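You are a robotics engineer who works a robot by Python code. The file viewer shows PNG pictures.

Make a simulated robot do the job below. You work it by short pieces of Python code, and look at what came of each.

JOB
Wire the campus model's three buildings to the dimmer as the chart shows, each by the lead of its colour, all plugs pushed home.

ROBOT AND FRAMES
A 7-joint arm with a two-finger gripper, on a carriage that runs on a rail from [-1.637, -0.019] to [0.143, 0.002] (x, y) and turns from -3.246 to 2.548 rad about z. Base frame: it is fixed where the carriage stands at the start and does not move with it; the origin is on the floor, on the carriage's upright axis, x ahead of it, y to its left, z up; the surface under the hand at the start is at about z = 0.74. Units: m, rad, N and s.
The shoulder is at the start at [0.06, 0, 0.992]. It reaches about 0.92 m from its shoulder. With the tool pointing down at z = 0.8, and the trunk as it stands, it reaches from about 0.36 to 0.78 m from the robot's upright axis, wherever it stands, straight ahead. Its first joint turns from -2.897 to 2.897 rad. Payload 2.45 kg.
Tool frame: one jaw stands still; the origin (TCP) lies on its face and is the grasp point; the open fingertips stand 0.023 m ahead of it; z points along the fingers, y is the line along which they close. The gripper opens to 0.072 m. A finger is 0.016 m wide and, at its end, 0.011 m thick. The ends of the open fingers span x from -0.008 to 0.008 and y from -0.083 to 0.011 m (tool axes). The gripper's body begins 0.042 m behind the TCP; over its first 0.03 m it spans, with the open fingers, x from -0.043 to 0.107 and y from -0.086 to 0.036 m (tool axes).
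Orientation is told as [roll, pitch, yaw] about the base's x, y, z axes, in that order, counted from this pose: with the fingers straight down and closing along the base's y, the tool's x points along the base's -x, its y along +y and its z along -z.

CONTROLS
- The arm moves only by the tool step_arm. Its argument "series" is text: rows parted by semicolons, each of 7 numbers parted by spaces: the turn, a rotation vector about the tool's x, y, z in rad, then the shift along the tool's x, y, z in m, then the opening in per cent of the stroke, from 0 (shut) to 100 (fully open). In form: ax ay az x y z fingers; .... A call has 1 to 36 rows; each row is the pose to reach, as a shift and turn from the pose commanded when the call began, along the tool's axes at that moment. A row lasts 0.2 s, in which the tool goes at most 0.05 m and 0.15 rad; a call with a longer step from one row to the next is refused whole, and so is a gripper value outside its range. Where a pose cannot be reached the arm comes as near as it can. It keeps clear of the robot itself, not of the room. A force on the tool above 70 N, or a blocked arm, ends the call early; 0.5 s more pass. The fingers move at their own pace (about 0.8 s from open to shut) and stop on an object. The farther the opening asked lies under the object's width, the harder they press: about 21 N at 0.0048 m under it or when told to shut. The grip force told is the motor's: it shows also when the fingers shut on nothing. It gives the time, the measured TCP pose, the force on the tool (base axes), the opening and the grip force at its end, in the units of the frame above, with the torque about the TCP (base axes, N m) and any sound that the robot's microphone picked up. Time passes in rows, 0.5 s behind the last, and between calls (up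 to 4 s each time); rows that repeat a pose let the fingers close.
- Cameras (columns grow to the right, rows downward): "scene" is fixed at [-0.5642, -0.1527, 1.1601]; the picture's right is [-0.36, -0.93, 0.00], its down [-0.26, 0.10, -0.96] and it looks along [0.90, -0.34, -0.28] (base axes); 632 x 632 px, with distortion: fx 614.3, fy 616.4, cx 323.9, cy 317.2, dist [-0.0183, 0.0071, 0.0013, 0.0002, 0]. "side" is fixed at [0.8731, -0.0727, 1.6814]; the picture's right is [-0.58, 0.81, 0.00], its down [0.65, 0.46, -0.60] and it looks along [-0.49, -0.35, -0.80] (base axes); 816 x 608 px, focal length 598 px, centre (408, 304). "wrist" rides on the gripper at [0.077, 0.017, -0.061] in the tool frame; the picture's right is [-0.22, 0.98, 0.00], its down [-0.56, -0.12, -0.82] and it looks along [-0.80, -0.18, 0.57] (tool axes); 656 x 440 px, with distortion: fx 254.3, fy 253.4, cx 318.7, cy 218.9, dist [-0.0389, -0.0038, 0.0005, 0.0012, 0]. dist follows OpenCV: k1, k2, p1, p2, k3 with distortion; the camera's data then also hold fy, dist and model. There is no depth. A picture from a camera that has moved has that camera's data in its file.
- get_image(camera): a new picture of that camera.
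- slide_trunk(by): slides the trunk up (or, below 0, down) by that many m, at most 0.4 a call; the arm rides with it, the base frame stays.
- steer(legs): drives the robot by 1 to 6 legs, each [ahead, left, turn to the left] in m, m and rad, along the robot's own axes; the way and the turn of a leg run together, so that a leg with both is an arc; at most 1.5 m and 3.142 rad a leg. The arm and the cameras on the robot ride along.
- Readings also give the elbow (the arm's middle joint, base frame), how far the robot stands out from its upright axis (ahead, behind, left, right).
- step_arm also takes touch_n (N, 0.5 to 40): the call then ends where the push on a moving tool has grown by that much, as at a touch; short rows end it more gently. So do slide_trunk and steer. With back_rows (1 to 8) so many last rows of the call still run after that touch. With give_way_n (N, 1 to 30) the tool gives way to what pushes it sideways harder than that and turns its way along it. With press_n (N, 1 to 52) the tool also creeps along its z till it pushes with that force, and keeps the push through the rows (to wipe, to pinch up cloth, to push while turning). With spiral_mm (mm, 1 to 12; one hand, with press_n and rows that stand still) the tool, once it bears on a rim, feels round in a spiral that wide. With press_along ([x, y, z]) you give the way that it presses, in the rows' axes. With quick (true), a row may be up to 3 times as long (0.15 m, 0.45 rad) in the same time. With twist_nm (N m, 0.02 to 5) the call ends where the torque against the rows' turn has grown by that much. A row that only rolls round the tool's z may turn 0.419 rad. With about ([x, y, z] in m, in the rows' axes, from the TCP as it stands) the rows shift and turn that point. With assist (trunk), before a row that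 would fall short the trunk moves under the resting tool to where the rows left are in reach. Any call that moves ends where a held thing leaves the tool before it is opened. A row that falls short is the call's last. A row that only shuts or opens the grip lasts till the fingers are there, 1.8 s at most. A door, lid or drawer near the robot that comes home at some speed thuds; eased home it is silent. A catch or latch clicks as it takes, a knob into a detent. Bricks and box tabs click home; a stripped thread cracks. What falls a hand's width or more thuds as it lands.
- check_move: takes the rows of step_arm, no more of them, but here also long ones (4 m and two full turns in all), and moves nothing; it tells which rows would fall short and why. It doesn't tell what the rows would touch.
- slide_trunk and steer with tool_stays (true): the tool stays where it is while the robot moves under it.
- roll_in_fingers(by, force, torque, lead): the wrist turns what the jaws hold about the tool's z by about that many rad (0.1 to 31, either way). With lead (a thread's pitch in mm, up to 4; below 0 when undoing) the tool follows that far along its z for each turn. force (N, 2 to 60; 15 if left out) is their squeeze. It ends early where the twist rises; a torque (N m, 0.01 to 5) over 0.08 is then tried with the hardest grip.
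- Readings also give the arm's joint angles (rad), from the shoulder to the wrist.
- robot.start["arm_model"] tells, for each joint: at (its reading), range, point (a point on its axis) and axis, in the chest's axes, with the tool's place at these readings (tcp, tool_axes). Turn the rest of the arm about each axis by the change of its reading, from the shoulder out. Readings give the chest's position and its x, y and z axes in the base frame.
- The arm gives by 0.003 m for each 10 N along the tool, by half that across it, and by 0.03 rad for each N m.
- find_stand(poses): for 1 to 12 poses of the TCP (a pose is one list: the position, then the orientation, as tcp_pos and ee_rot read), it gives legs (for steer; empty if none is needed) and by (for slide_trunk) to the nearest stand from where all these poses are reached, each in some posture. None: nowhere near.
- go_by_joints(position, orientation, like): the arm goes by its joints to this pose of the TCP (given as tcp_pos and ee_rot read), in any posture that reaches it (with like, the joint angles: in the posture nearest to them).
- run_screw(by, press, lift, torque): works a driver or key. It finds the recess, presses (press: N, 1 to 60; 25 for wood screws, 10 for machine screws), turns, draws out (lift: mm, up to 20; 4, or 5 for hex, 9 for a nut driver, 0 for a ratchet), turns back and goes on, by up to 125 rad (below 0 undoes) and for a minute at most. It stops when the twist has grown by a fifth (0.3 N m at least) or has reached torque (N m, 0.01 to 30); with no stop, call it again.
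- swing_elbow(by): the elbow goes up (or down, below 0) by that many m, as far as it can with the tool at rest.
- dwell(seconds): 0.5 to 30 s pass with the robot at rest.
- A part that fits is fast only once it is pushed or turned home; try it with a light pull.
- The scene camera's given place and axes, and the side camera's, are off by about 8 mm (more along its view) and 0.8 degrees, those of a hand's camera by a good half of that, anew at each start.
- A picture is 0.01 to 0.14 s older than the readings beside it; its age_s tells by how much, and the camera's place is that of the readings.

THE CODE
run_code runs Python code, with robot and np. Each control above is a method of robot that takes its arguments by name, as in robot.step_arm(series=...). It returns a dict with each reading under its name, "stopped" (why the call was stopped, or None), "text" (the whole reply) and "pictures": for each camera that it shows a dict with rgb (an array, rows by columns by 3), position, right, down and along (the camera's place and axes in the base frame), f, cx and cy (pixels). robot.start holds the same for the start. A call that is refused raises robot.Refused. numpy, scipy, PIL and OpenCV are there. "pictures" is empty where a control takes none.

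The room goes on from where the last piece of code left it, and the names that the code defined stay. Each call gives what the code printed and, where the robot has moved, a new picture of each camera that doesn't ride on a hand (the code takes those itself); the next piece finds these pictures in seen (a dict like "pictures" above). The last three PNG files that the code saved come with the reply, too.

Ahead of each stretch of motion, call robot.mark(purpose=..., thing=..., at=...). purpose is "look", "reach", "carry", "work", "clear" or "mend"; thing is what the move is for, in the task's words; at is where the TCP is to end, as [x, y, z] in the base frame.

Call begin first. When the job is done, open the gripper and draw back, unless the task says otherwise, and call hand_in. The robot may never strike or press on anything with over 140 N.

Request:
begin()

```text
The code runs in /workdir/runs/start0.
t: 0.0
tcp_pos: [0.1158, -0.4019, 1.0459]
ee_rot: [-0.001, 0.0, 0.001]
force: [0.6, 0.2, -0.2]
torque: [-0.02, 0.01, -0.01]
gripper_width: 0.0718
gripper_force: 0.1
joint angles: [1.531, 0.201, 0.115, 1.983, -0.332, 1.124, -1.709]
elbow: [0.0694, -0.1187, 1.3833]
trunk travel left (down, up): [-0.475, 0.115]
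robot x, y, heading: [0.0025, 0.0016, 0.001]
stands out: [0.354, 1.848, 0.219, 0.487]
chest position: [-0.0, -0.0003, 0.9924]
chest axes: [[1.0, 0.0, 0.0], [0.0, 1.0, 0.0], [0.0, 0.0, 1.0]]
at 0 s; pictures: scene, side
```

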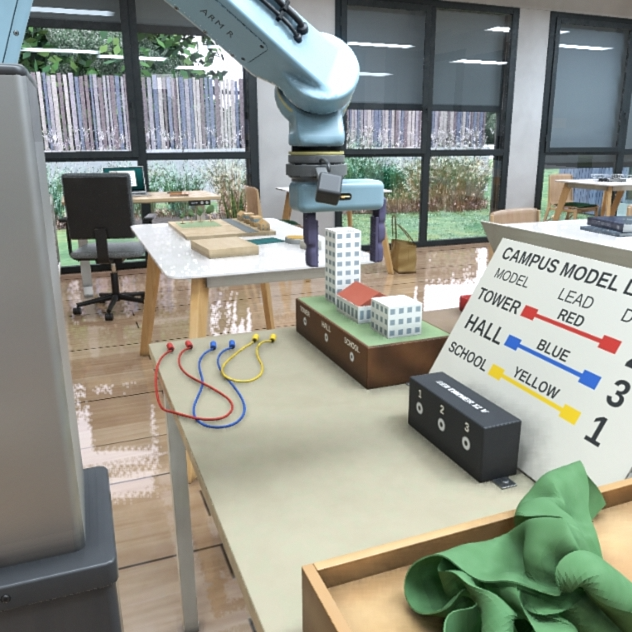

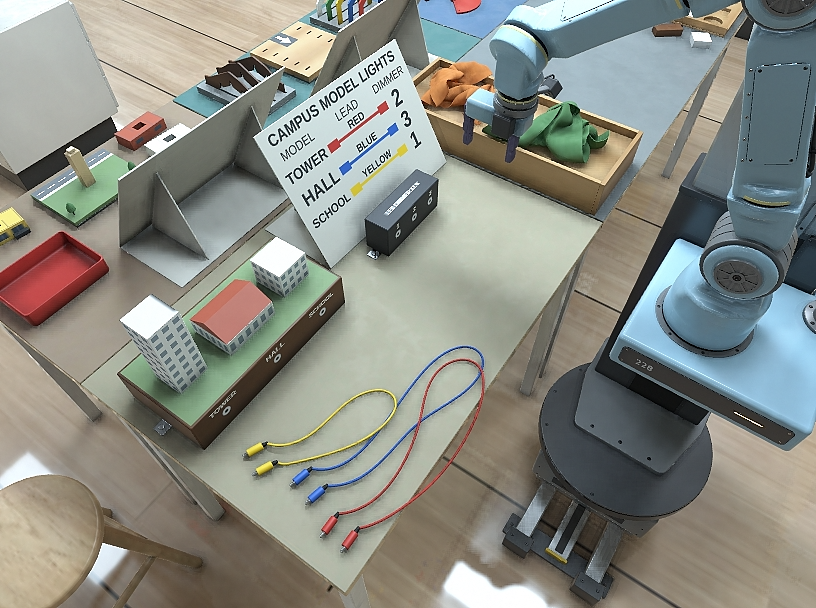

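```python
import cv2, os
from PIL import Image
print(robot.start.keys())
print(robot.start['arm_model'])
print(robot.start['text'])
P={}
for c in ['scene','side','wrist']:
    r=robot.get_image(camera=c)
    P[c]=r['pictures'][c]
    print(c,{k:v for k,v in P[c].items() if k!='rgb'})
def save(name,rgb,box=None,s=1):
    im=Image.fromarray(np.asarray(rgb).astype(np.uint8))
    if box: im=im.crop(box)
    if s!=1: im=im.resize((int(im.width*s),int(im.height*s)),Image.LANCZOS)
    im.save(name)
save('w0.png',P['wrist']['rgb'],s=2)
save('s0.png',P['side']['rgb'],(110,300,510,600),3)
save('c0.png',P['scene']['rgb'],(130,260,550,520),3)
print(os.getcwd())
```

```text
dict_keys(['stopped', 'text', 't', 'tcp_pos', 'ee_rot', 'force', 'torque', 'gripper_width', 'gripper_force', 'joint angles', 'elbow', 'trunk travel left (down, up)', 'robot x, y, heading', 'stands out', 'chest position', 'chest axes', 'pictures', 'arm_model'])
{'at': [1.53065, 0.20071, 0.11432, 1.98269, -0.33249, 1.12399, -1.70798], 'range': [[-2.86234, 2.86234], [-1.46608, 2.05949], [-2.56563, 2.56563], [0.03491, 2.56563], [-2.86234, 2.86234], [-2.86234, 2.86234], [-3.00197, 3.00197]], 'point': [[0.06, 0.0, -0.1684], [0.06, 0.0, 0.0], [0.061, -0.0242, 0.1193], [0.0691, -0.1179, 0.3901], [0.086, -0.2235, 0.362], [0.1162, -0.4014, 0.2355], [0.1162, -0.4014, 0.1655]], 'axis': [[0.0, 0.0, -1.0], [0.9992, 0.0401, 0.0], [0.008, -0.1992, 0.9799], [0.9882, 0.1516, 0.0228], [0.1371, -0.8074, -0.5739], [0.858, -0.1186, -0.4997], [0.0005, -0.0003, -1.0]], 'slides': [False, False, False, False, False, False, False], 'tcp': [0.1163, -0.4015, 0.0539], 'tool_axes': [[-1.0, 0.0001, -0.0005], [0.0001, 1.0, -0.0003], [0.0005, -0.0003, -1.0]]}
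t: 0.0
tcp_pos: [0.1158, -0.4019, 1.0459]
ee_rot: [-0.001, 0.0, 0.001]
force: [0.6, 0.2, -0.2]
torque: [-0.02, 0.01, -0.01]
gripper_width: 0.0718
gripper_force: 0.1
joint angles: [1.531, 0.201, 0.115, 1.983, -0.332, 1.124, -1.709]
elbow: [0.0694, -0.1187, 1.3833]
trunk travel left (down, up): [-0.475, 0.115]
robot x, y, heading: [0.0025, 0.0016, 0.001]
stands out: [0.354, 1.848, 0.219, 0.487]
chest position: [-0.0, -0.0003, 0.9924]
chest axes: [[1.0, 0.0, 0.0], [0.0, 1.0, 0.0], [0.0, 0.0, 1.0]]
scene {'position': array([-0.5642, -0.1527,  1.1601]), 'right': array([-0.3575, -0.9339,  0.    ]), 'down': array([-0.2579,  0.0987, -0.9611]), 'along': array([ 0.8976, -0.3436, -0.2762]), 'f': 614.3, 'cx': 323.9, 'cy': 317.2, 'fy': 616.4, 'dist': array([-0.0183,  0.0071,  0.0013,  0.0002,  0.    ]), 'model': 'radial', 'age_s': 0.111}
side {'position': array([ 0.8731, -0.0727,  1.6814]), 'right': array([-0.582 ,  0.8132,  0.    ]), 'down': array([ 0.6495,  0.4649, -0.6017]), 'along': array([-0.4893, -0.3502, -0.7987]), 'f': 597.9, 'cx': 408.0, 'cy': 304.0, 'age_s': 0.121}
wrist {'position': array([ 0.0387, -0.3847,  1.1082]), 'right': array([ 2.175e-01,  9.760e-01, -1.000e-04]), 'down': array([ 0.5591, -0.1245,  0.8197]), 'along': array([ 0.8   , -0.1784, -0.5728]), 'f': 254.3, 'cx': 318.7, 'cy': 218.9, 'fy': 253.4, 'dist': array([-0.0389, -0.0038,  0.0005,  0.0012,  0.    ]), 'model': 'radial', 'age_s': 0.126}
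/workdir/runs/start0
at 0 s; pictures: w0.png, s0.png, c0.png
```

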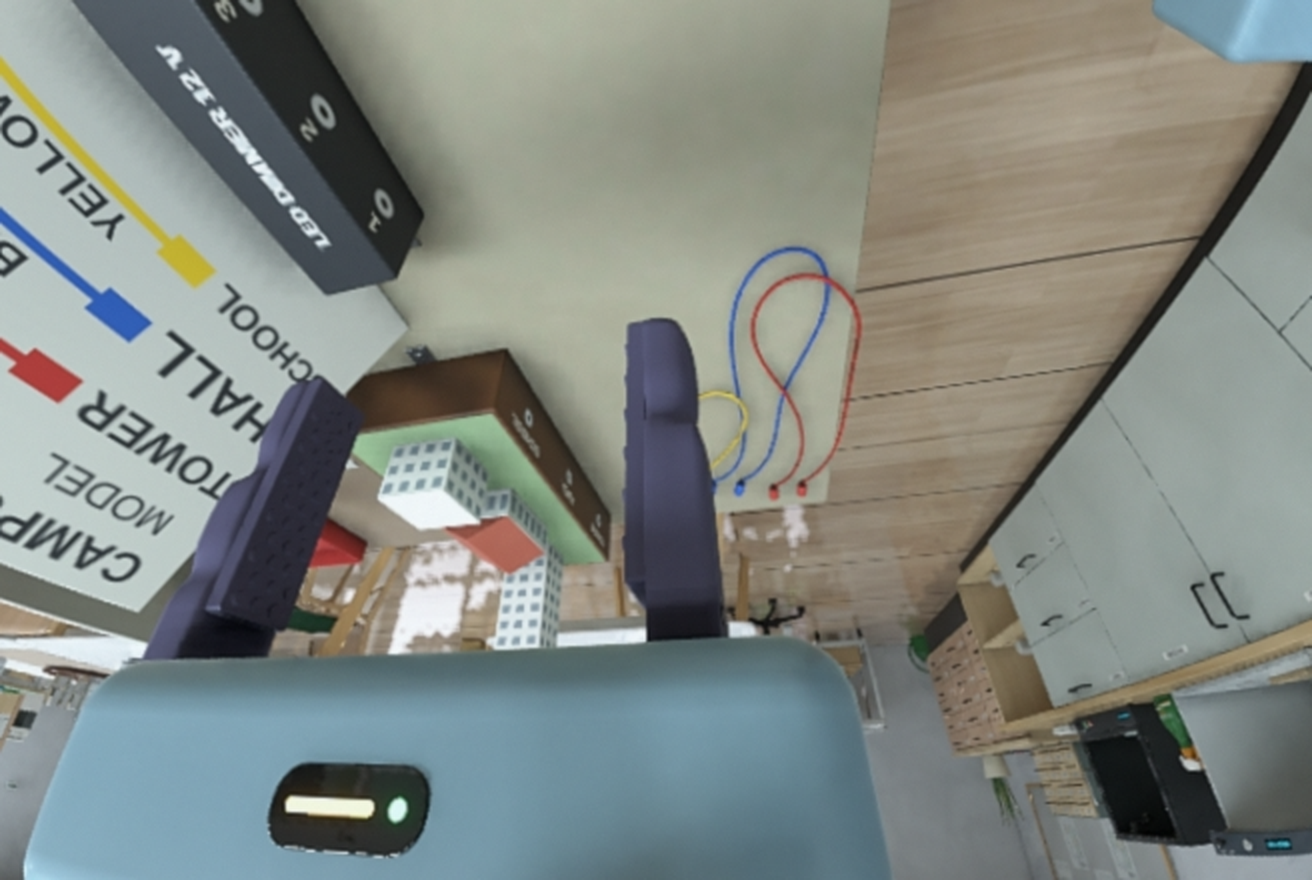

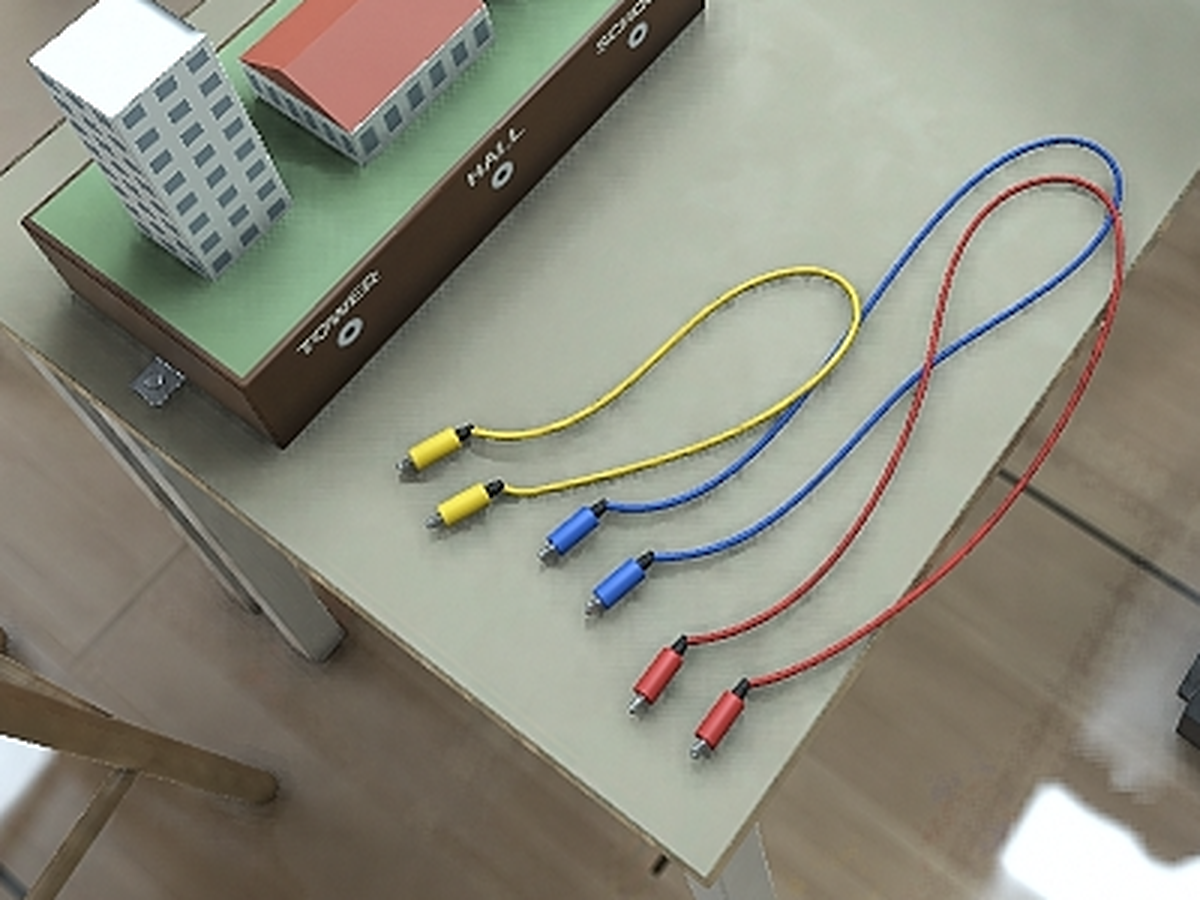

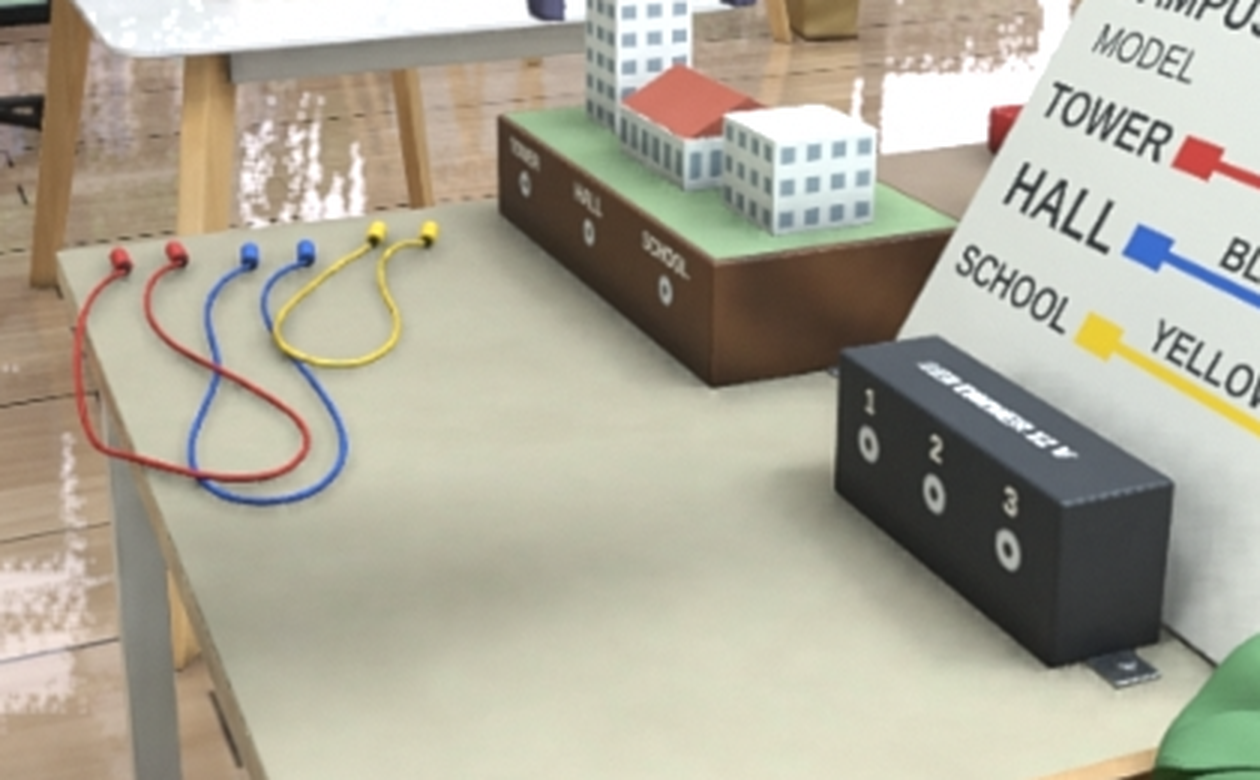

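```python
from PIL import ImageDraw
def grid(name,rgb,box,s,step=10):
    im=Image.fromarray(np.asarray(rgb).astype(np.uint8)).crop(box)
    im=im.resize((int(im.width*s),int(im.height*s)),Image.BICUBIC)
    d=ImageDraw.Draw(im)
    x0,y0,x1,y1=box
    for x in range((x0//step+1)*step,x1,step):
        X=(x-x0+0.5)*s
        d.line([(X,0),(X,8)],fill=(255,0,255)); d.text((X+2,8),str(x),fill=(255,0,255))
    for y in range((y0//step+1)*step,y1,step):
        Y=(y-y0+0.5)*s
        d.line([(0,Y),(8,Y)],fill=(255,0,255)); d.text((10,Y-5),str(y),fill=(255,0,255))
    for x in range((x0//step+1)*step,x1,step):
        for y in range((y0//step+1)*step,y1,step):
            X=(x-x0+0.5)*s;Y=(y-y0+0.5)*s
            d.point([(X,Y),(X+1,Y),(X-1,Y),(X,Y+1),(X,Y-1)],fill=(255,0,255))
    im.save(name)
def avg(c,n=6):
    ims=[robot.get_image(camera=c)['pictures'][c] for i in range(n)]
    p=dict(ims[-1]); p['rgb']=np.mean([i['rgb'].astype(float) for i in ims],0).round().astype(np.uint8)
    return p
P0={c:avg(c) for c in ['scene','side','wrist']}
grid('a.png',P0['side']['rgb'],(230,425,380,565),8)
grid('b.png',P0['side']['rgb'],(245,30,460,275),5)
grid('c.png',P0['side']['rgb'],(110,250,360,460),5)
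```

```text
at 0 s; pictures: a.png, b.png, c.png
```

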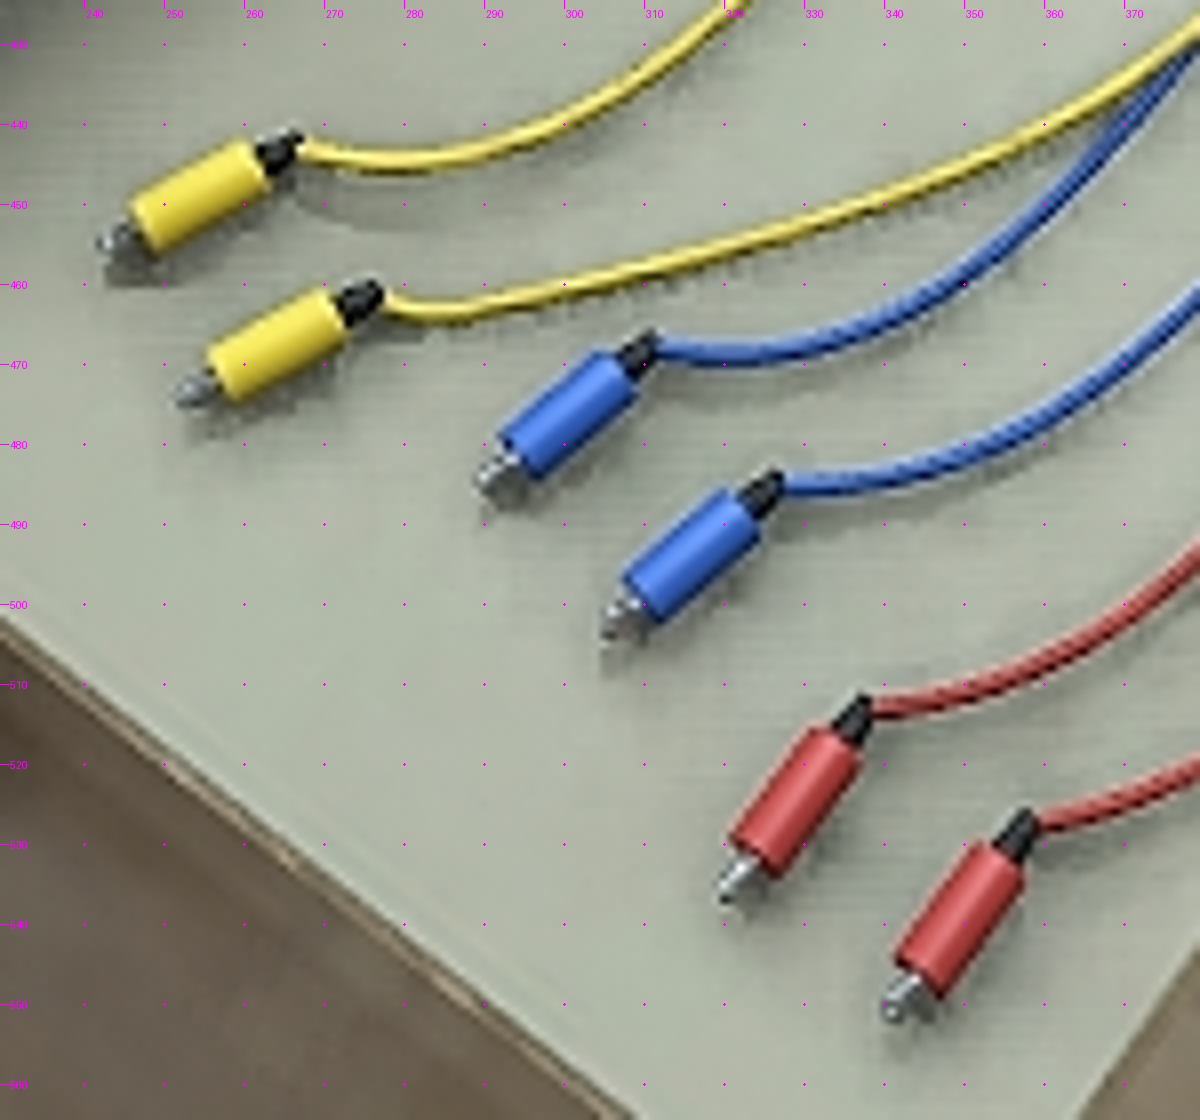

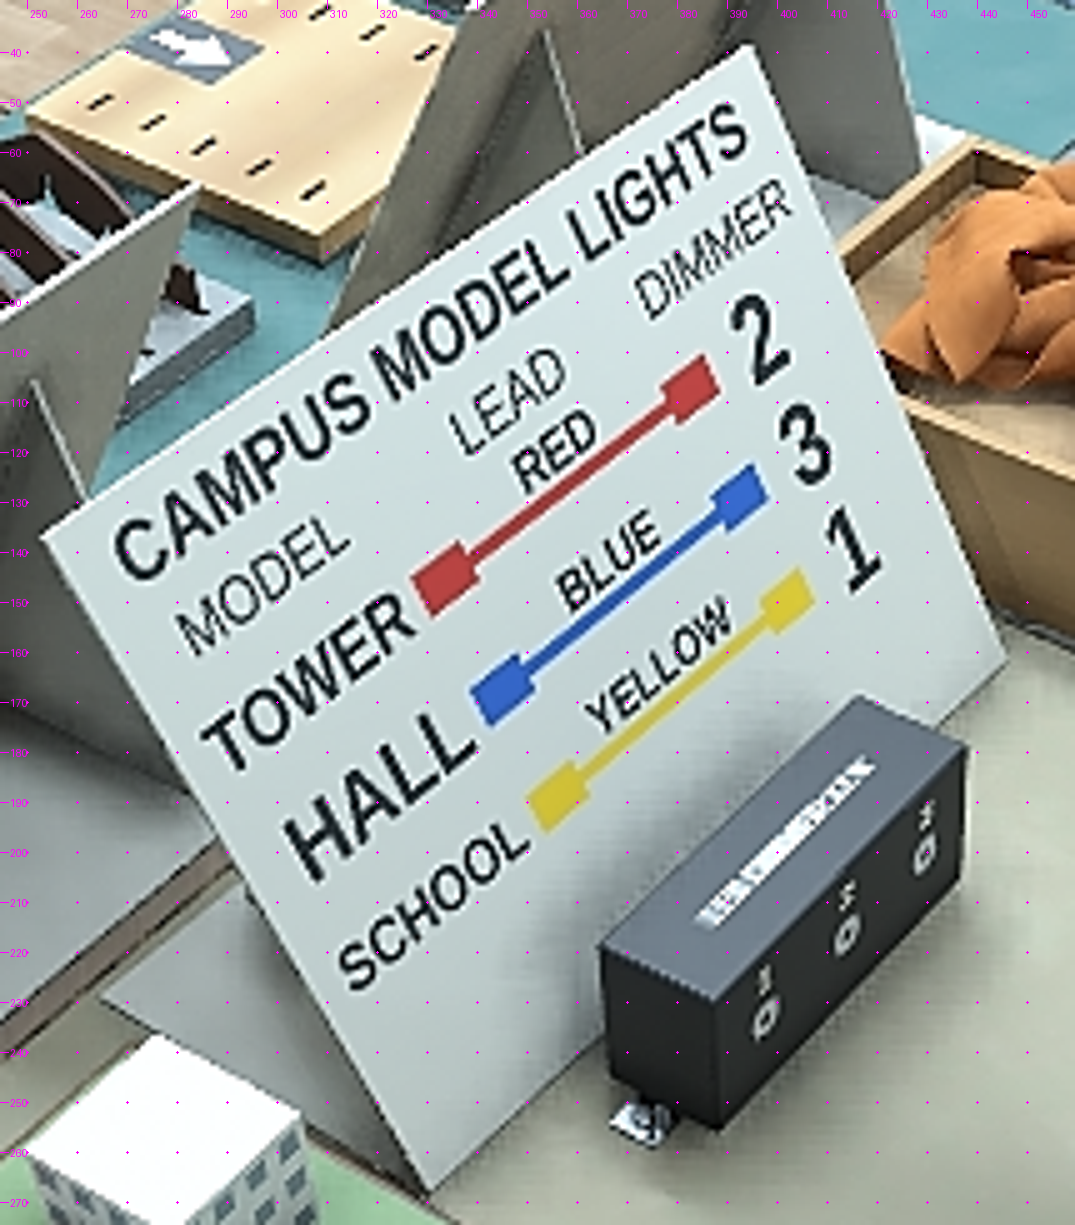

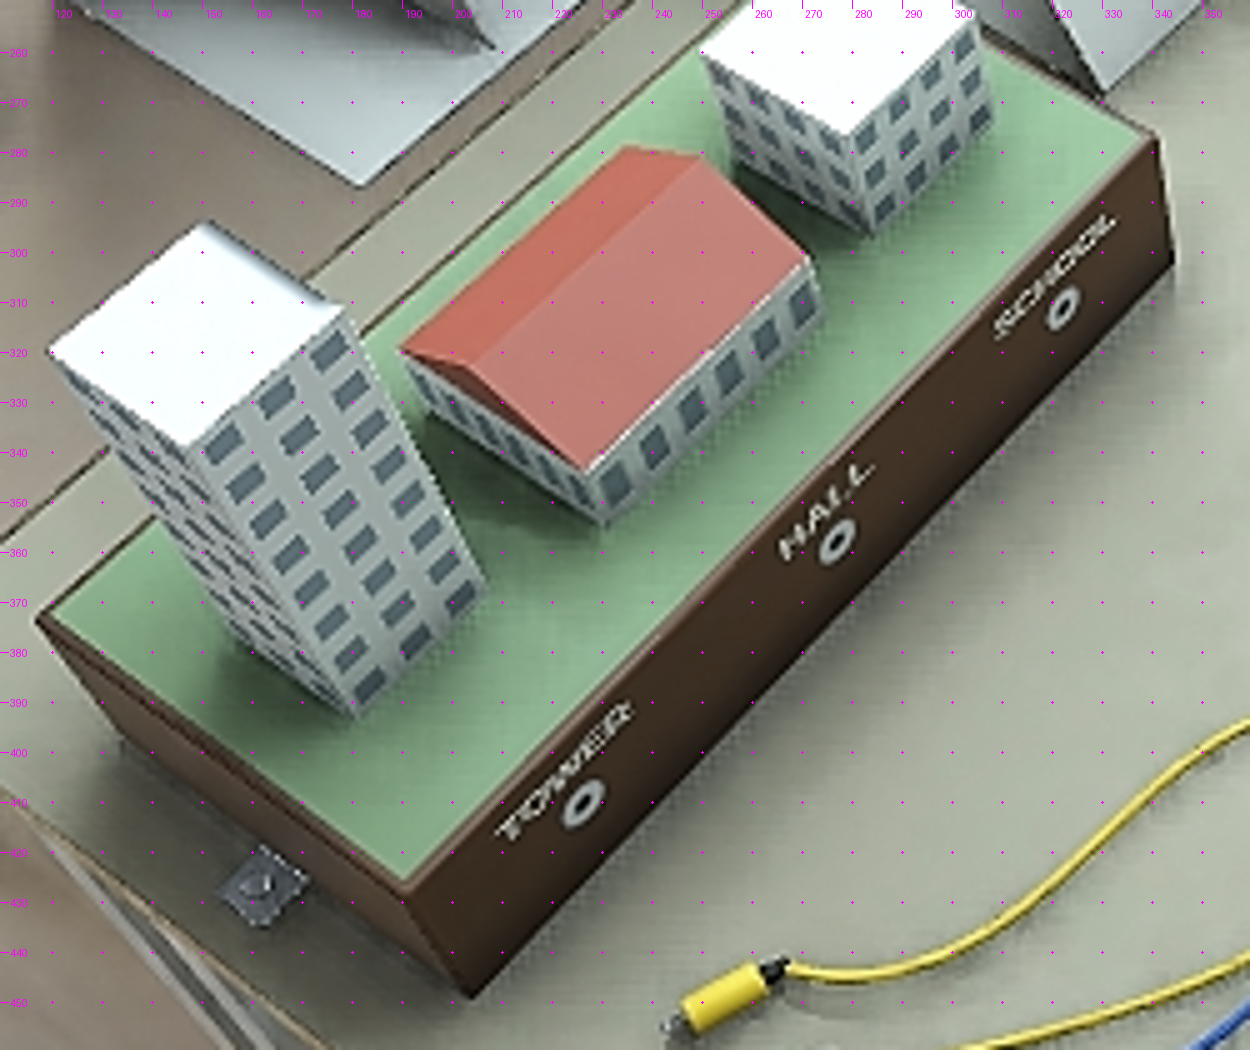

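```python
grid('a.png',P0['scene']['rgb'],(140,280,460,440),4)
grid('b.png',P0['scene']['rgb'],(395,355,545,505),7)
grid('c.png',P0['wrist']['rgb'],(90,0,440,300),4)
```

```text
at 0 s; pictures: a.png, b.png, c.png
```

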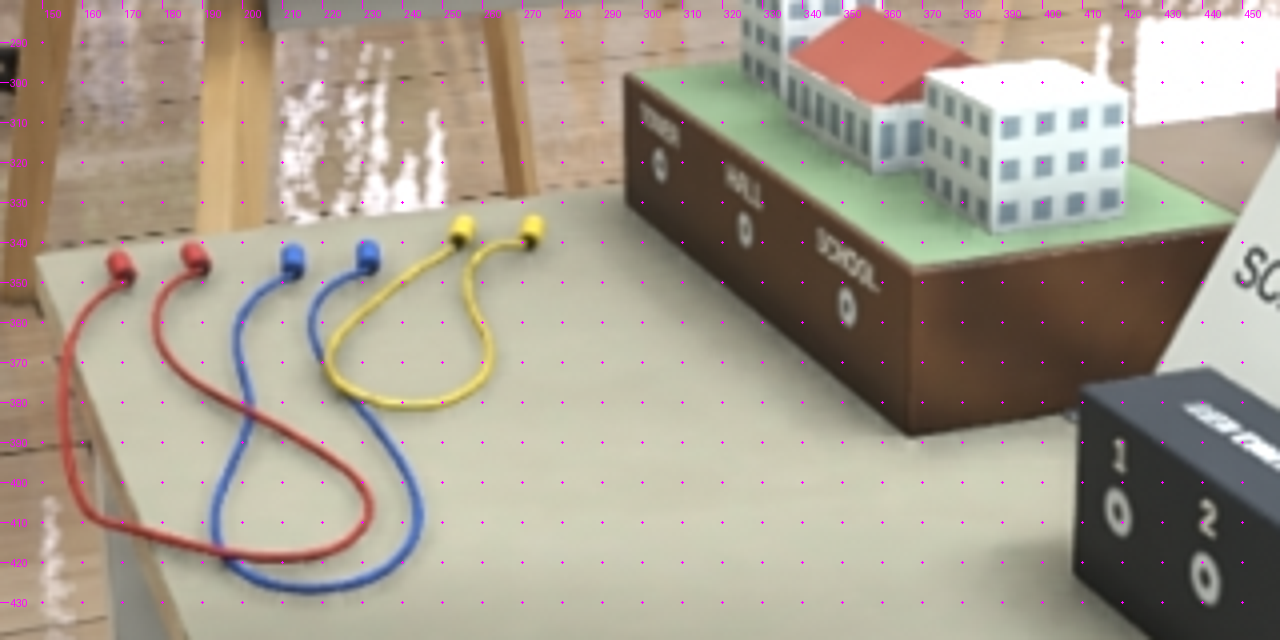

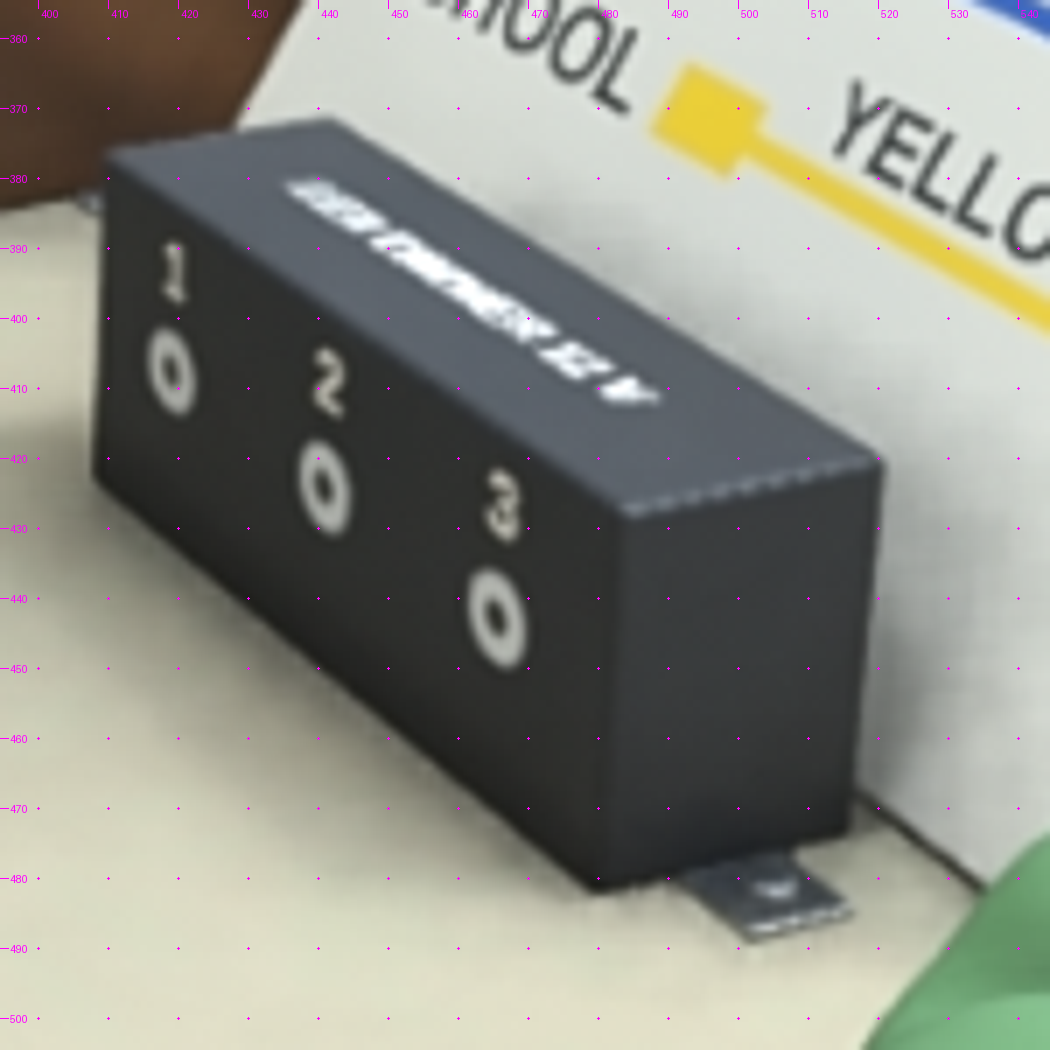

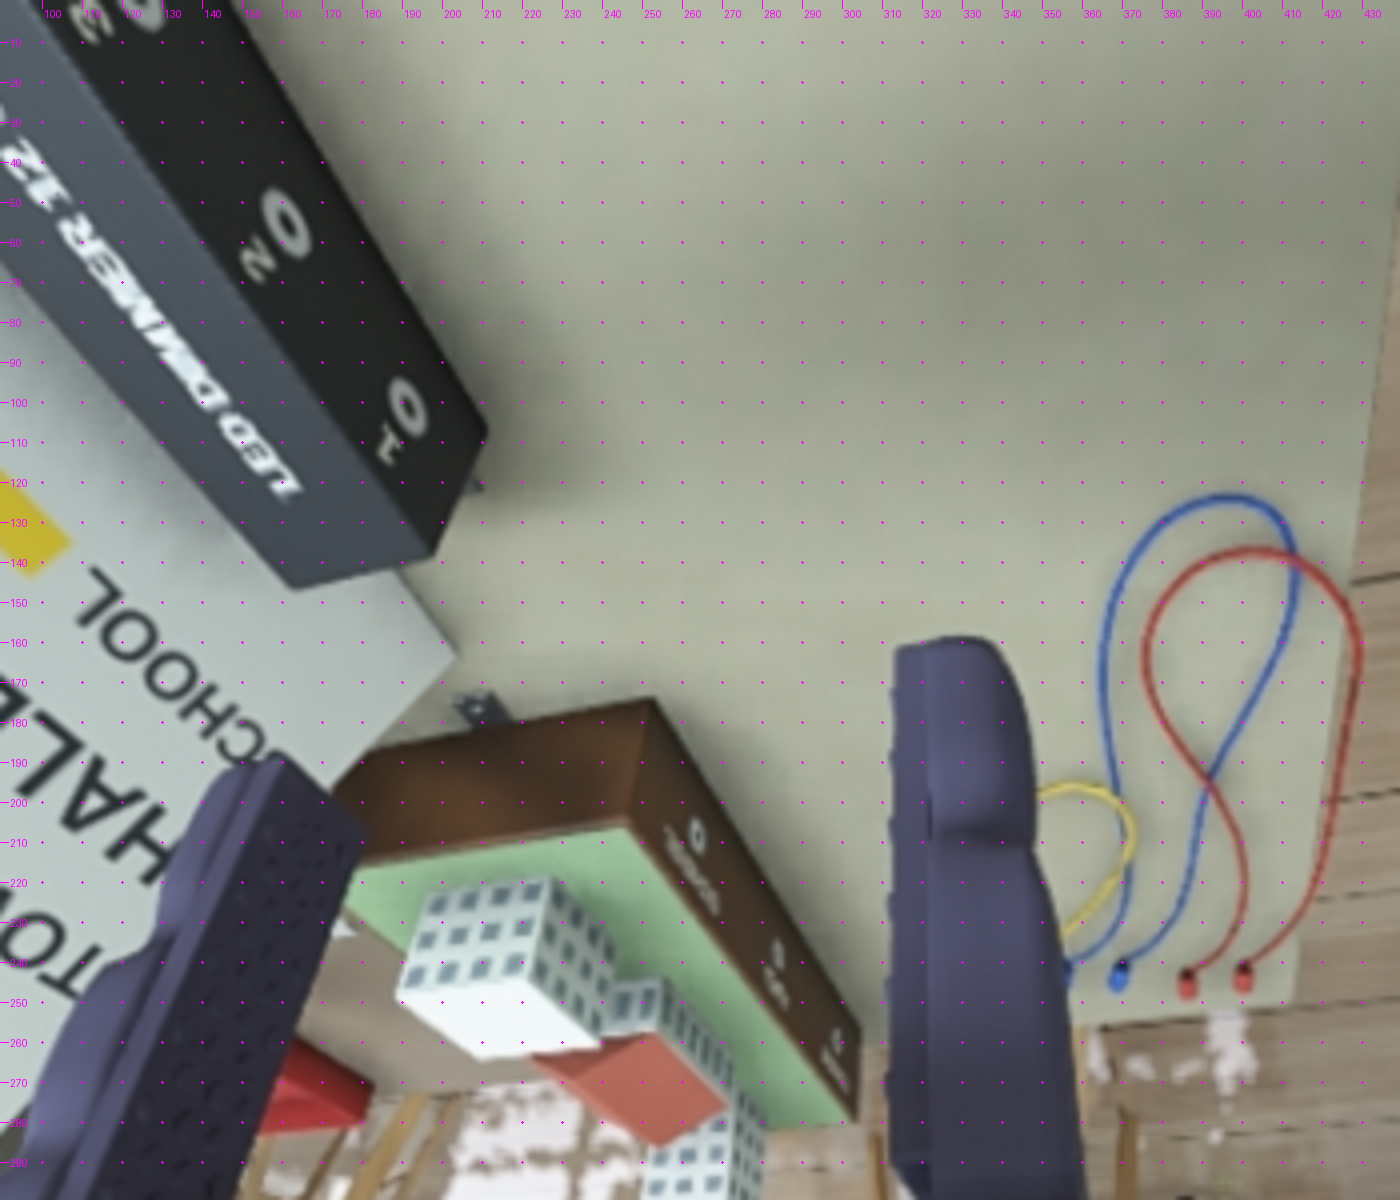

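```python
from scipy.spatial.transform import Rotation as Rot
from scipy.optimize import least_squares
np.set_printoptions(precision=4,suppress=True,linewidth=150)
def camof(p):
    R=np.array([p['right'],p['down'],p['along']],float).T
    u,_,vt=np.linalg.svd(R); R=u@vt
    return dict(R=R,t=np.array(p['position'],float),fx=p['f'],fy=p.get('fy',p['f']),cx=p['cx'],cy=p['cy'],dist=np.array(p.get('dist',np.zeros(5)),float))
def proj(c,X):
    X=np.atleast_2d(X); q=(X-c['t'])@c['R']
    x=q[:,0]/q[:,2]; y=q[:,1]/q[:,2]; r2=x*x+y*y
    k1,k2,p1,p2,k3=c['dist']; k=1+k1*r2+k2*r2**2+k3*r2**3
    xd=x*k+2*p1*x*y+p2*(r2+2*x*x); yd=y*k+p1*(r2+2*y*y)+2*p2*x*y
    return np.c_[c['fx']*xd+c['cx']-0.5,c['fy']*yd+c['cy']-0.5]
def ray(c,uv):
    K=np.array([[c['fx'],0,c['cx']-0.5],[0,c['fy'],c['cy']-0.5],[0,0,1]])
    n=cv2.undistortPointsIter(np.array([[uv]],float),K,c['dist'],None,None,(3,50,1e-10))[0,0]
    d=c['R']@np.r_[n,1]; return d/np.linalg.norm(d)
def onz(c,uv,z):
    d=ray(c,uv); return c['t']+d*(z-c['t'][2])/d[2]
def tri(obs):
    A=np.zeros((3,3));b=np.zeros(3)
    for c,uv in obs:
        d=ray(c,uv);M=np.eye(3)-np.outer(d,d);A+=M;b+=M@c['t']
    return np.linalg.solve(A,b)
def adj(c,v):
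    c=dict(c); c['t']=c['t']+c['R']@v[:3]; c['R']=c['R']@Rot.from_rotvec(v[3:]).as_matrix(); return c
C0={k:camof(P0[k]) for k in P0}
OBS={
'T':dict(side=(226.3,410.3),scene=(304.5,320.8),wrist=(298.8,260.3)),
'H':dict(side=(276.8,357.8),scene=(325.7,336.7),wrist=(283.8,238)),
'S':dict(side=(322.2,311.2),scene=(351.2,356.2),wrist=(263.7,208.3)),
'D1':dict(side=(397.7,233.2),scene=(419,407.3),wrist=(191.3,101.3)),
'D2':dict(side=(414,216.5),scene=(441,424),wrist=(161,55.3)),
'D3':dict(side=(429.5,200.5),scene=(465.5,442.8)),
'mTb':dict(side=(204,449.3),scene=(296,330.5),wrist=(304.3,256.5)),
'mTt':dict(side=(191,428),scene=(295.8,298),wrist=(303.8,280.3)),
'mSb':dict(side=(344.5,302),scene=(367.3,388.3),wrist=(252.8,173.8)),
'mSt':dict(side=(341,277),scene=(367.8,346),wrist=(246.5,204.5)),
'd1t':dict(side=(387.7,229.7),scene=(409.5,376.3),wrist=(197.7,138.3)),
'd1b':dict(side=(388.5,255.5),scene=(407.7,422.7),wrist=(211.3,107)),
'd1k':dict(side=(364.3,218.3),scene=(441.5,371.3),wrist=(163.5,147)),
'd3t':dict(side=(438.2,178.8),scene=(483.7,427.7)),
'd3b':dict(side=(436.5,205.5),scene=(479.5,482.2)),
'd3k':dict(side=(416.3,168.7),scene=(521.3,420.3)),
'tab':dict(side=(345.8,594),scene=(148.5,343.5),wrist=(412.8,250.3)),
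'Y1':dict(side=(254.4,448.9),scene=(272.8,336.5)),
'Y2':dict(side=(264,467.5),scene=(255.2,336.3)),
'B1':dict(side=(300.5,476.3),scene=(231.5,343)),
'B2':dict(side=(315.8,494),scene=(212.7,344),wrist=(369.3,243.8)),
'R1':dict(side=(328.8,524.6),scene=(188.2,343.7),wrist=(386.3,245.7)),
'R2':dict(side=(349.4,539.4),scene=(169.7,346),wrist=(400.3,243.8)),
}
names=list(OBS); cams=['side','scene','wrist']
X0=np.array([tri([(C0[c],uv) for c,uv in OBS[n].items()]) for n in names])
def res(v):
    C={c:adj(C0[c],v[6*i:6*i+6]) for i,c in enumerate(cams)}
    X=dict(zip(names,v[18:].reshape(-1,3)));r=[]
    for n in names:
        for c,uv in OBS[n].items(): r+=list((proj(C[c],X[n])[0]-uv)/0.5)
    for i,c in enumerate(cams):
        s=0.55 if c=='wrist' else 1
        r+=list(v[6*i:6*i+3]/(s*np.array([.004,.004,.007])))+list(v[6*i+3:6*i+6]/(s*0.008))
    for g in [['mTb','mSb','d1b','d3b','tab'],['T','H','S'],['D1','D2','D3'],['mTt','mSt'],['d1t','d1k','d3t','d3k'],['Y1','Y2','B1','B2','R1','R2']]:
        z=np.array([X[n][2] for n in g]); r+=list((z-z.mean())/0.0005)
    for a,b in [('mTb','mTt'),('mSb','mSt'),('d1b','d1t'),('d3b','d3t')]: r+=list((X[a]-X[b])[:2]/0.0005)
    return np.array(r)
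s=least_squares(res,np.r_[np.zeros(18),X0.ravel()],x_scale=0.01)
print(s.cost,s.x[:18].reshape(3,6))
C={c:adj(C0[c],s.x[6*i:6*i+6]) for i,c in enumerate(cams)}
X=dict(zip(names,s.x[18:].reshape(-1,3)))
for n,x0 in zip(names,X0): print(n,X[n],x0,[np.round(proj(C[c],X[n])[0]-uv,1).tolist() for c,uv in OBS[n].items()])
```

```text
16.825837345066894 [[ 0.0001  0.0004 -0.0044  0.0033  0.0024 -0.0009]
 [ 0.0012 -0.005   0.0045  0.0021 -0.0009  0.0045]
 [ 0.0002 -0.0019  0.0003  0.0045  0.0019  0.0047]]
T [ 0.6754 -0.5824  0.7826] [ 0.6785 -0.5838  0.7804] [[-0.1, 0.1], [0.0, -0.1], [0.1, -0.6]]
H [ 0.5504 -0.5847  0.7824] [ 0.5539 -0.5866  0.779 ] [[0.0, 0.0], [0.2, 0.0], [0.2, 0.1]]
S [ 0.4251 -0.5864  0.7823] [ 0.4289 -0.5889  0.7778] [[0.1, -0.1], [0.1, -0.2], [0.1, 0.0]]
D1 [ 0.1796 -0.5904  0.7817] [ 0.1826 -0.5943  0.7756] [[-0.0, 0.1], [0.2, 0.1], [0.1, -0.0]]
D2 [ 0.119  -0.5912  0.7816] [ 0.1216 -0.5957  0.7746] [[0.2, -0.1], [0.1, 0.1], [0.1, 0.1]]
D3 [ 0.0593 -0.592   0.7815] [ 0.0599 -0.5952  0.7731] [[0.1, 0.0], [0.1, -0.1]]
mTb [ 0.7381 -0.5835  0.7414] [ 0.7418 -0.5853  0.7385] [[0.2, -0.3], [0.3, 0.2], [0.3, -0.0]]
mTt [ 0.7378 -0.5835  0.8202] [ 0.7401 -0.5846  0.8179] [[-0.2, 0.2], [-0.0, -0.3], [0.1, -0.2]]
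mSb [ 0.362  -0.5893  0.7415] [ 0.3656 -0.5923  0.7367] [[-0.4, -0.1], [-0.6, 0.3], [-0.2, -0.1]]
mSt [ 0.362  -0.5893  0.8202] [ 0.3659 -0.5917  0.8161] [[-0.3, -0.5], [-0.4, 0.5], [-0.2, 0.1]]
d1t [ 0.2129 -0.5909  0.8188] [ 0.2159 -0.5942  0.8139] [[-0.2, 0.4], [0.1, 0.1], [-0.1, -0.2]]
d1b [ 0.2129 -0.5909  0.7416] [ 0.2159 -0.5947  0.7356] [[-0.1, 0.3], [0.2, 0.1], [0.2, -0.1]]
d1k [ 0.2146 -0.6482  0.8185] [ 0.2176 -0.6521  0.8137] [[0.2, 0.5], [-0.0, -0.1], [-0.3, 0.0]]
d3t [ 0.0258 -0.5938  0.8183] [ 0.0262 -0.5969  0.8102] [[-0.0, 0.0], [-0.1, -0.2]]
d3b [ 0.0259 -0.5938  0.7412] [ 0.0268 -0.5974  0.7318] [[0.2, -0.4], [0.0, -0.1]]
d3k [ 0.0257 -0.6514  0.8183] [ 0.0264 -0.6549  0.8101] [[0.1, -0.1], [-0.0, -0.2]]
tab [ 0.773  -0.2515  0.7412] [ 0.7758 -0.2522  0.7367] [[-0.3, -0.3], [-0.8, -0.4], [-0.2, -0.2]]
Y1 [ 0.6906 -0.5122  0.7492] [ 0.6919 -0.5143  0.7409] [[-0.2, -0.2], [-0.3, 0.3]]
Y2 [ 0.7049 -0.4765  0.7493] [ 0.7062 -0.4782  0.7414] [[-0.1, 0.0], [-0.0, 0.4]]
B1 [ 0.6813 -0.4183  0.7492] [ 0.6824 -0.4197  0.7403] [[0.1, 0.1], [0.1, -0.0]]
B2 [ 0.6889 -0.3792  0.7492] [ 0.692  -0.3801  0.7453] [[0.1, 0.1], [0.2, 0.1], [-0.1, 0.1]]
R1 [ 0.7131 -0.3316  0.749 ] [ 0.7161 -0.3322  0.7444] [[0.3, 0.2], [0.4, -0.2], [-0.0, 0.3]]
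R2 [ 0.7118 -0.2923  0.749 ] [ 0.7146 -0.2927  0.7441] [[0.3, 0.1], [0.3, -0.2], [-0.1, 0.5]]
at 0 s; pictures: none, as the robot has not moved
```

```python
cs=C['side']
def A(px,py): return (230+px/8-0.5,425+py/8-0.5)
PL={'Y1':[(103,243),(143,226),(255,163),(300,142)],'Y2':[(180,398),(222,378),(333,313),(380,292)],'B1':[(481,486),(513,458),(620,372),(655,342)],'B2':[(608,630),(640,600),(745,510),(780,480)],'R1':[(723,893),(753,857),(840,742),(866,702)],'R2':[(888,1012),(920,976),(1003,860),(1030,818)]}
for k,v in PL.items():
    q=np.array([onz(cs,A(*p),0.749) for p in v]); d=q[0]-q[3]
    print(k,(q[1]+q[2])/2,'yaw',np.degrees(np.arctan2(d[1],d[0])).round(1),np.degrees(np.arctan2(*(q[1]-q[2])[[1,0]])).round(1),np.linalg.norm(np.diff(q,axis=0),axis=1),'boot',q[3])
def S3(px,py): return (110+px/3-0.5,300+py/3-0.5)
CAB={'Y':[(472,432),(520,436),(570,420),(620,388),(680,335),(730,293),(780,272),(815,270),(848,288),(858,315),(845,350),(800,393),(740,428),(660,459),(580,481),(525,493),(503,488)],
'B':[(606,506),(650,507),(700,490),(750,455),(800,398),(850,330),(900,262),(950,203),(1000,162),(1060,140),(1100,152),(1120,190),(1105,235),(1060,280),(1000,320),(930,367),(880,412),(820,475),(760,528),(700,552),(652,557)],
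'R':[(686,641),(740,628),(800,592),(850,535),(895,460),(925,380),(942,295),(965,235),(1005,195),(1055,179),(1100,192),(1120,235),(1115,295),(1085,385),(1035,468),(975,540),(900,605),(820,658),(748,684)]}
for k,v in CAB.items():
    q=np.array([onz(cs,S3(*p),0.744) for p in v]); print(k,'len',np.linalg.norm(np.diff(q,axis=0),axis=1).sum()); print(q[:,:2].round(3).tolist())
def C5(px,py): return (110+px/5-0.5,250+py/5-0.5)
for n,p in dict(tw1=(355,718),tw2=(487,585),h1=(603,527),h2=(825,305),s1=(872,237),s2=(995,122)).items(): print(n,onz(cs,C5(*p),0.822))
for n,(a,b) in dict(twtop=((190,447),(355,718)),stop=((848,135),(872,237)),htop=((585,470),(603,527))).items():
    base=onz(cs,C5(*b),0.822); zs=np.linspace(0.82,1.1,281); e=[np.linalg.norm(proj(cs,[base[0],base[1],z])[0]-C5(*a)) for z in zs]; print(n,zs[np.argmin(e)],min(e))
def B5(px,py): return (245+px/5-0.5,30+py/5-0.5)
print('chart',onz(cs,B5(428,1195),0.742),onz(cs,B5(1007,660),0.742), tri([(cs,B5(42,540)),(C['scene'],(503,238))]))
print('table',onz(cs,(601,224),0.741),onz(cs,(82,385),0.741))
print('chest',[onz(cs,p,0.80) for p in [(612,345),(680,240),(800,445)]])
def R_of(yaw,tilt=0):
    return Rot.from_euler('z',yaw).as_matrix()@Rot.from_euler('y',-tilt).as_matrix()@np.diag([-1.,1,-1])
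def eul(R): return Rot.from_matrix(R@np.diag([-1.,1,-1])).as_euler('xyz')
print(R_of(0,0.26),eul(R_of(-1.55,0.26)))
for tilt in [0,0.26]:
    poses=[list(np.r_[p,eul(R_of(y,tilt))]) for p,y in [((0.69,-0.505,0.765),0.2),((0.71,-0.285,0.765),-0.2),((0.682,-0.565,0.798),-1.555),((0.066,-0.57,0.798),-1.555),((0.682,-0.55,0.88),-1.555)]]
    print(robot.find_stand(poses=poses)['text'])
```

```text
Y1 [ 0.6905 -0.512   0.749 ] yaw -23.7 -21.1 [0.0085 0.0252 0.0099] boot [ 0.6699 -0.5031  0.749 ]
Y2 [ 0.7047 -0.4761  0.749 ] yaw -23.5 -20.7 [0.0089 0.0247 0.01  ] boot [ 0.6843 -0.467   0.749 ]
B1 [ 0.6814 -0.4187  0.749 ] yaw -11.2 -12.1 [0.0081 0.0265 0.009 ] boot [ 0.6596 -0.4143  0.749 ]
B2 [ 0.6883 -0.3794  0.749 ] yaw -10.6 -11.1 [0.0082 0.0262 0.0089] boot [ 0.6667 -0.3751  0.749 ]
R1 [ 0.7127 -0.3321  0.749 ] yaw 1.2 0.9 [0.0084 0.0263 0.0089] boot [ 0.6907 -0.3331  0.749 ]
R2 [ 0.7114 -0.2925  0.749 ] yaw 0.6 1.3 [0.0085 0.0256 0.0091] boot [ 0.6895 -0.2935  0.749 ]
Y len 0.5017338260793357
[[0.671, -0.504], [0.657, -0.481], [0.633, -0.464], [0.602, -0.454], [0.557, -0.448], [0.519, -0.442], [0.49, -0.426], [0.477, -0.41], [0.475, -0.387], [0.486, -0.372], [0.509, -0.365], [0.545, -0.369], [0.582, -0.384], [0.622, -0.408], [0.657, -0.436], [0.68, -0.456], [0.685, -0.468]]
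B len 0.7883023473477437
[[0.659, -0.415], [0.646, -0.395], [0.623, -0.379], [0.591, -0.369], [0.548, -0.368], [0.497, -0.37], [0.443, -0.372], [0.392, -0.371], [0.35, -0.363], [0.315, -0.341], [0.308, -0.316], [0.324, -0.292], [0.357, -0.283], [0.398, -0.288], [0.441, -0.303], [0.489, -0.319], [0.528, -0.326], [0.578, -0.331], [0.62, -0.339], [0.65, -0.357], [0.667, -0.376]]
R len 0.7907906418583344
[[0.69, -0.333], [0.669, -0.314], [0.636, -0.3], [0.595, -0.297], [0.546, -0.302], [0.497, -0.316], [0.447, -0.339], [0.406, -0.351], [0.368, -0.347], [0.341, -0.328], [0.333, -0.301], [0.351, -0.275], [0.388, -0.257], [0.447, -0.241], [0.505, -0.237], [0.558, -0.241], [0.61, -0.253], [0.657, -0.271], [0.689, -0.293]]
tw1 [ 0.7054 -0.6429  0.822 ]
tw2 [ 0.6455 -0.6456  0.822 ]
h1 [ 0.6066 -0.6307  0.822 ]
h2 [ 0.4937 -0.6342  0.822 ]
s1 [ 0.461  -0.6416  0.822 ]
s2 [ 0.3935 -0.6414  0.822 ]
twtop 0.9790000000000001 0.48819737780371136
stop 0.88 0.5857576214333008
htop 0.856 1.2686908798711762
chart [ 0.3117 -0.6677  0.742 ] [-0.1118 -0.6595  0.742 ] [ 0.3096 -0.8175  1.0031]
table [-0.1361 -0.2663  0.741 ] [ 0.781  -0.8526  0.741 ]
chest [array([ 0.1925, -0.1123,  0.8   ]), array([-0.1243, -0.105 ,  0.8   ]), array([0.1953, 0.2066, 0.8   ])]
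[[-0.9664  0.      0.2571]
 [ 0.      1.      0.    ]
 [-0.2571  0.     -0.9664]] [ 0.   -0.26 -1.55]
legs: None
by: None
legs: [[0.1404, 0.0016, 0.0], [0.0, 0.0, -0.524]]
by: 0.0
at 0 s; pictures: scene, side
```

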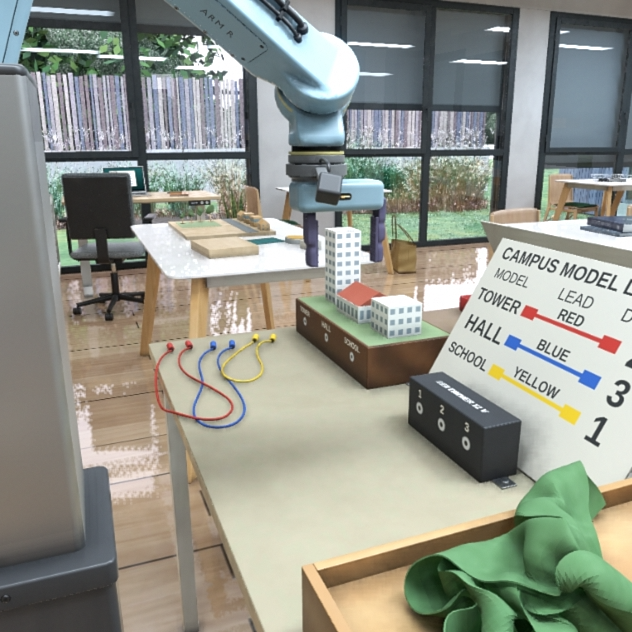

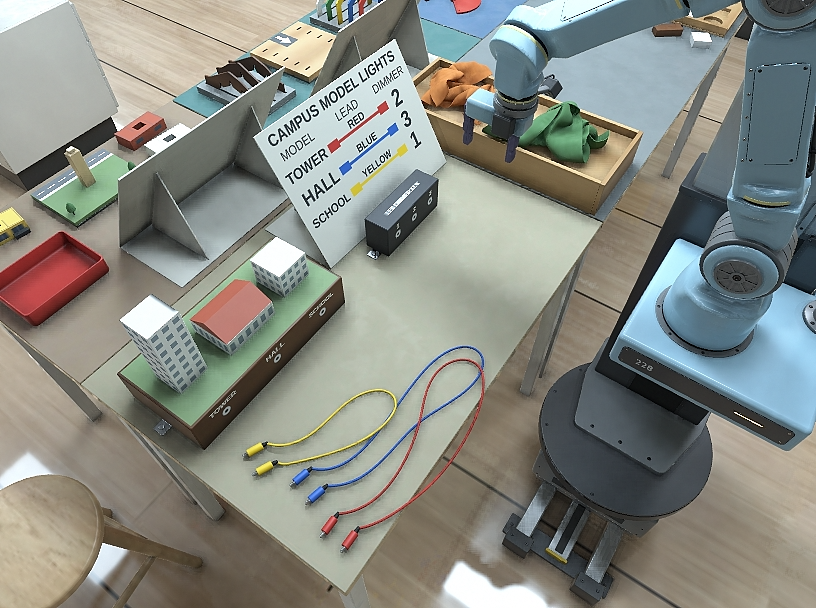

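```python
def Rt(e): return Rot.from_euler('xyz',e).as_matrix()@np.diag([-1.,1,-1])
st=robot.start
def overlay(name,p,c,box,s,segs,col=(255,0,0)):
    im=Image.fromarray(p['rgb'].astype(np.uint8)).crop(box); im=im.resize((im.width*s,im.height*s),Image.BICUBIC); d=ImageDraw.Draw(im)
    for a,b in segs:
        q=(proj(c,np.linspace(a,b,8))-box[:2]+0.5)*s
        d.line([tuple(x) for x in q],fill=col)
    im.save(name)
def boxsegs(lo,hi,R,t):
    import itertools
    V=[np.array([[lo,hi][i[k]][k] for k in range(3)]) for i in itertools.product([0,1],repeat=3)]
    return [(R@a+t,R@b+t) for i,a in enumerate(V) for b in V[i+1:] if (a!=b).sum()==1]
R=Rt(st['ee_rot']);t=np.array(st['tcp_pos'])
segs=boxsegs((-.043,-.086,-.072),(.107,.036,-.042),R,t)+boxsegs((-.008,0,-.0),(.008,.011,.023),R,t)+boxsegs((-.008,-.083,-.0),(.008,-.072,.023),R,t)
overlay('a.png',P0['scene'],C['scene'],(260,110,410,290),6,segs)
overlay('b.png',P0['side'],C['side'],(440,30,590,180),7,segs)
overlay('c.png',P0['wrist'],C['wrist'],(0,120,500,440),3,segs)
```

```text
at 0 s; pictures: a.png, b.png, c.png
```

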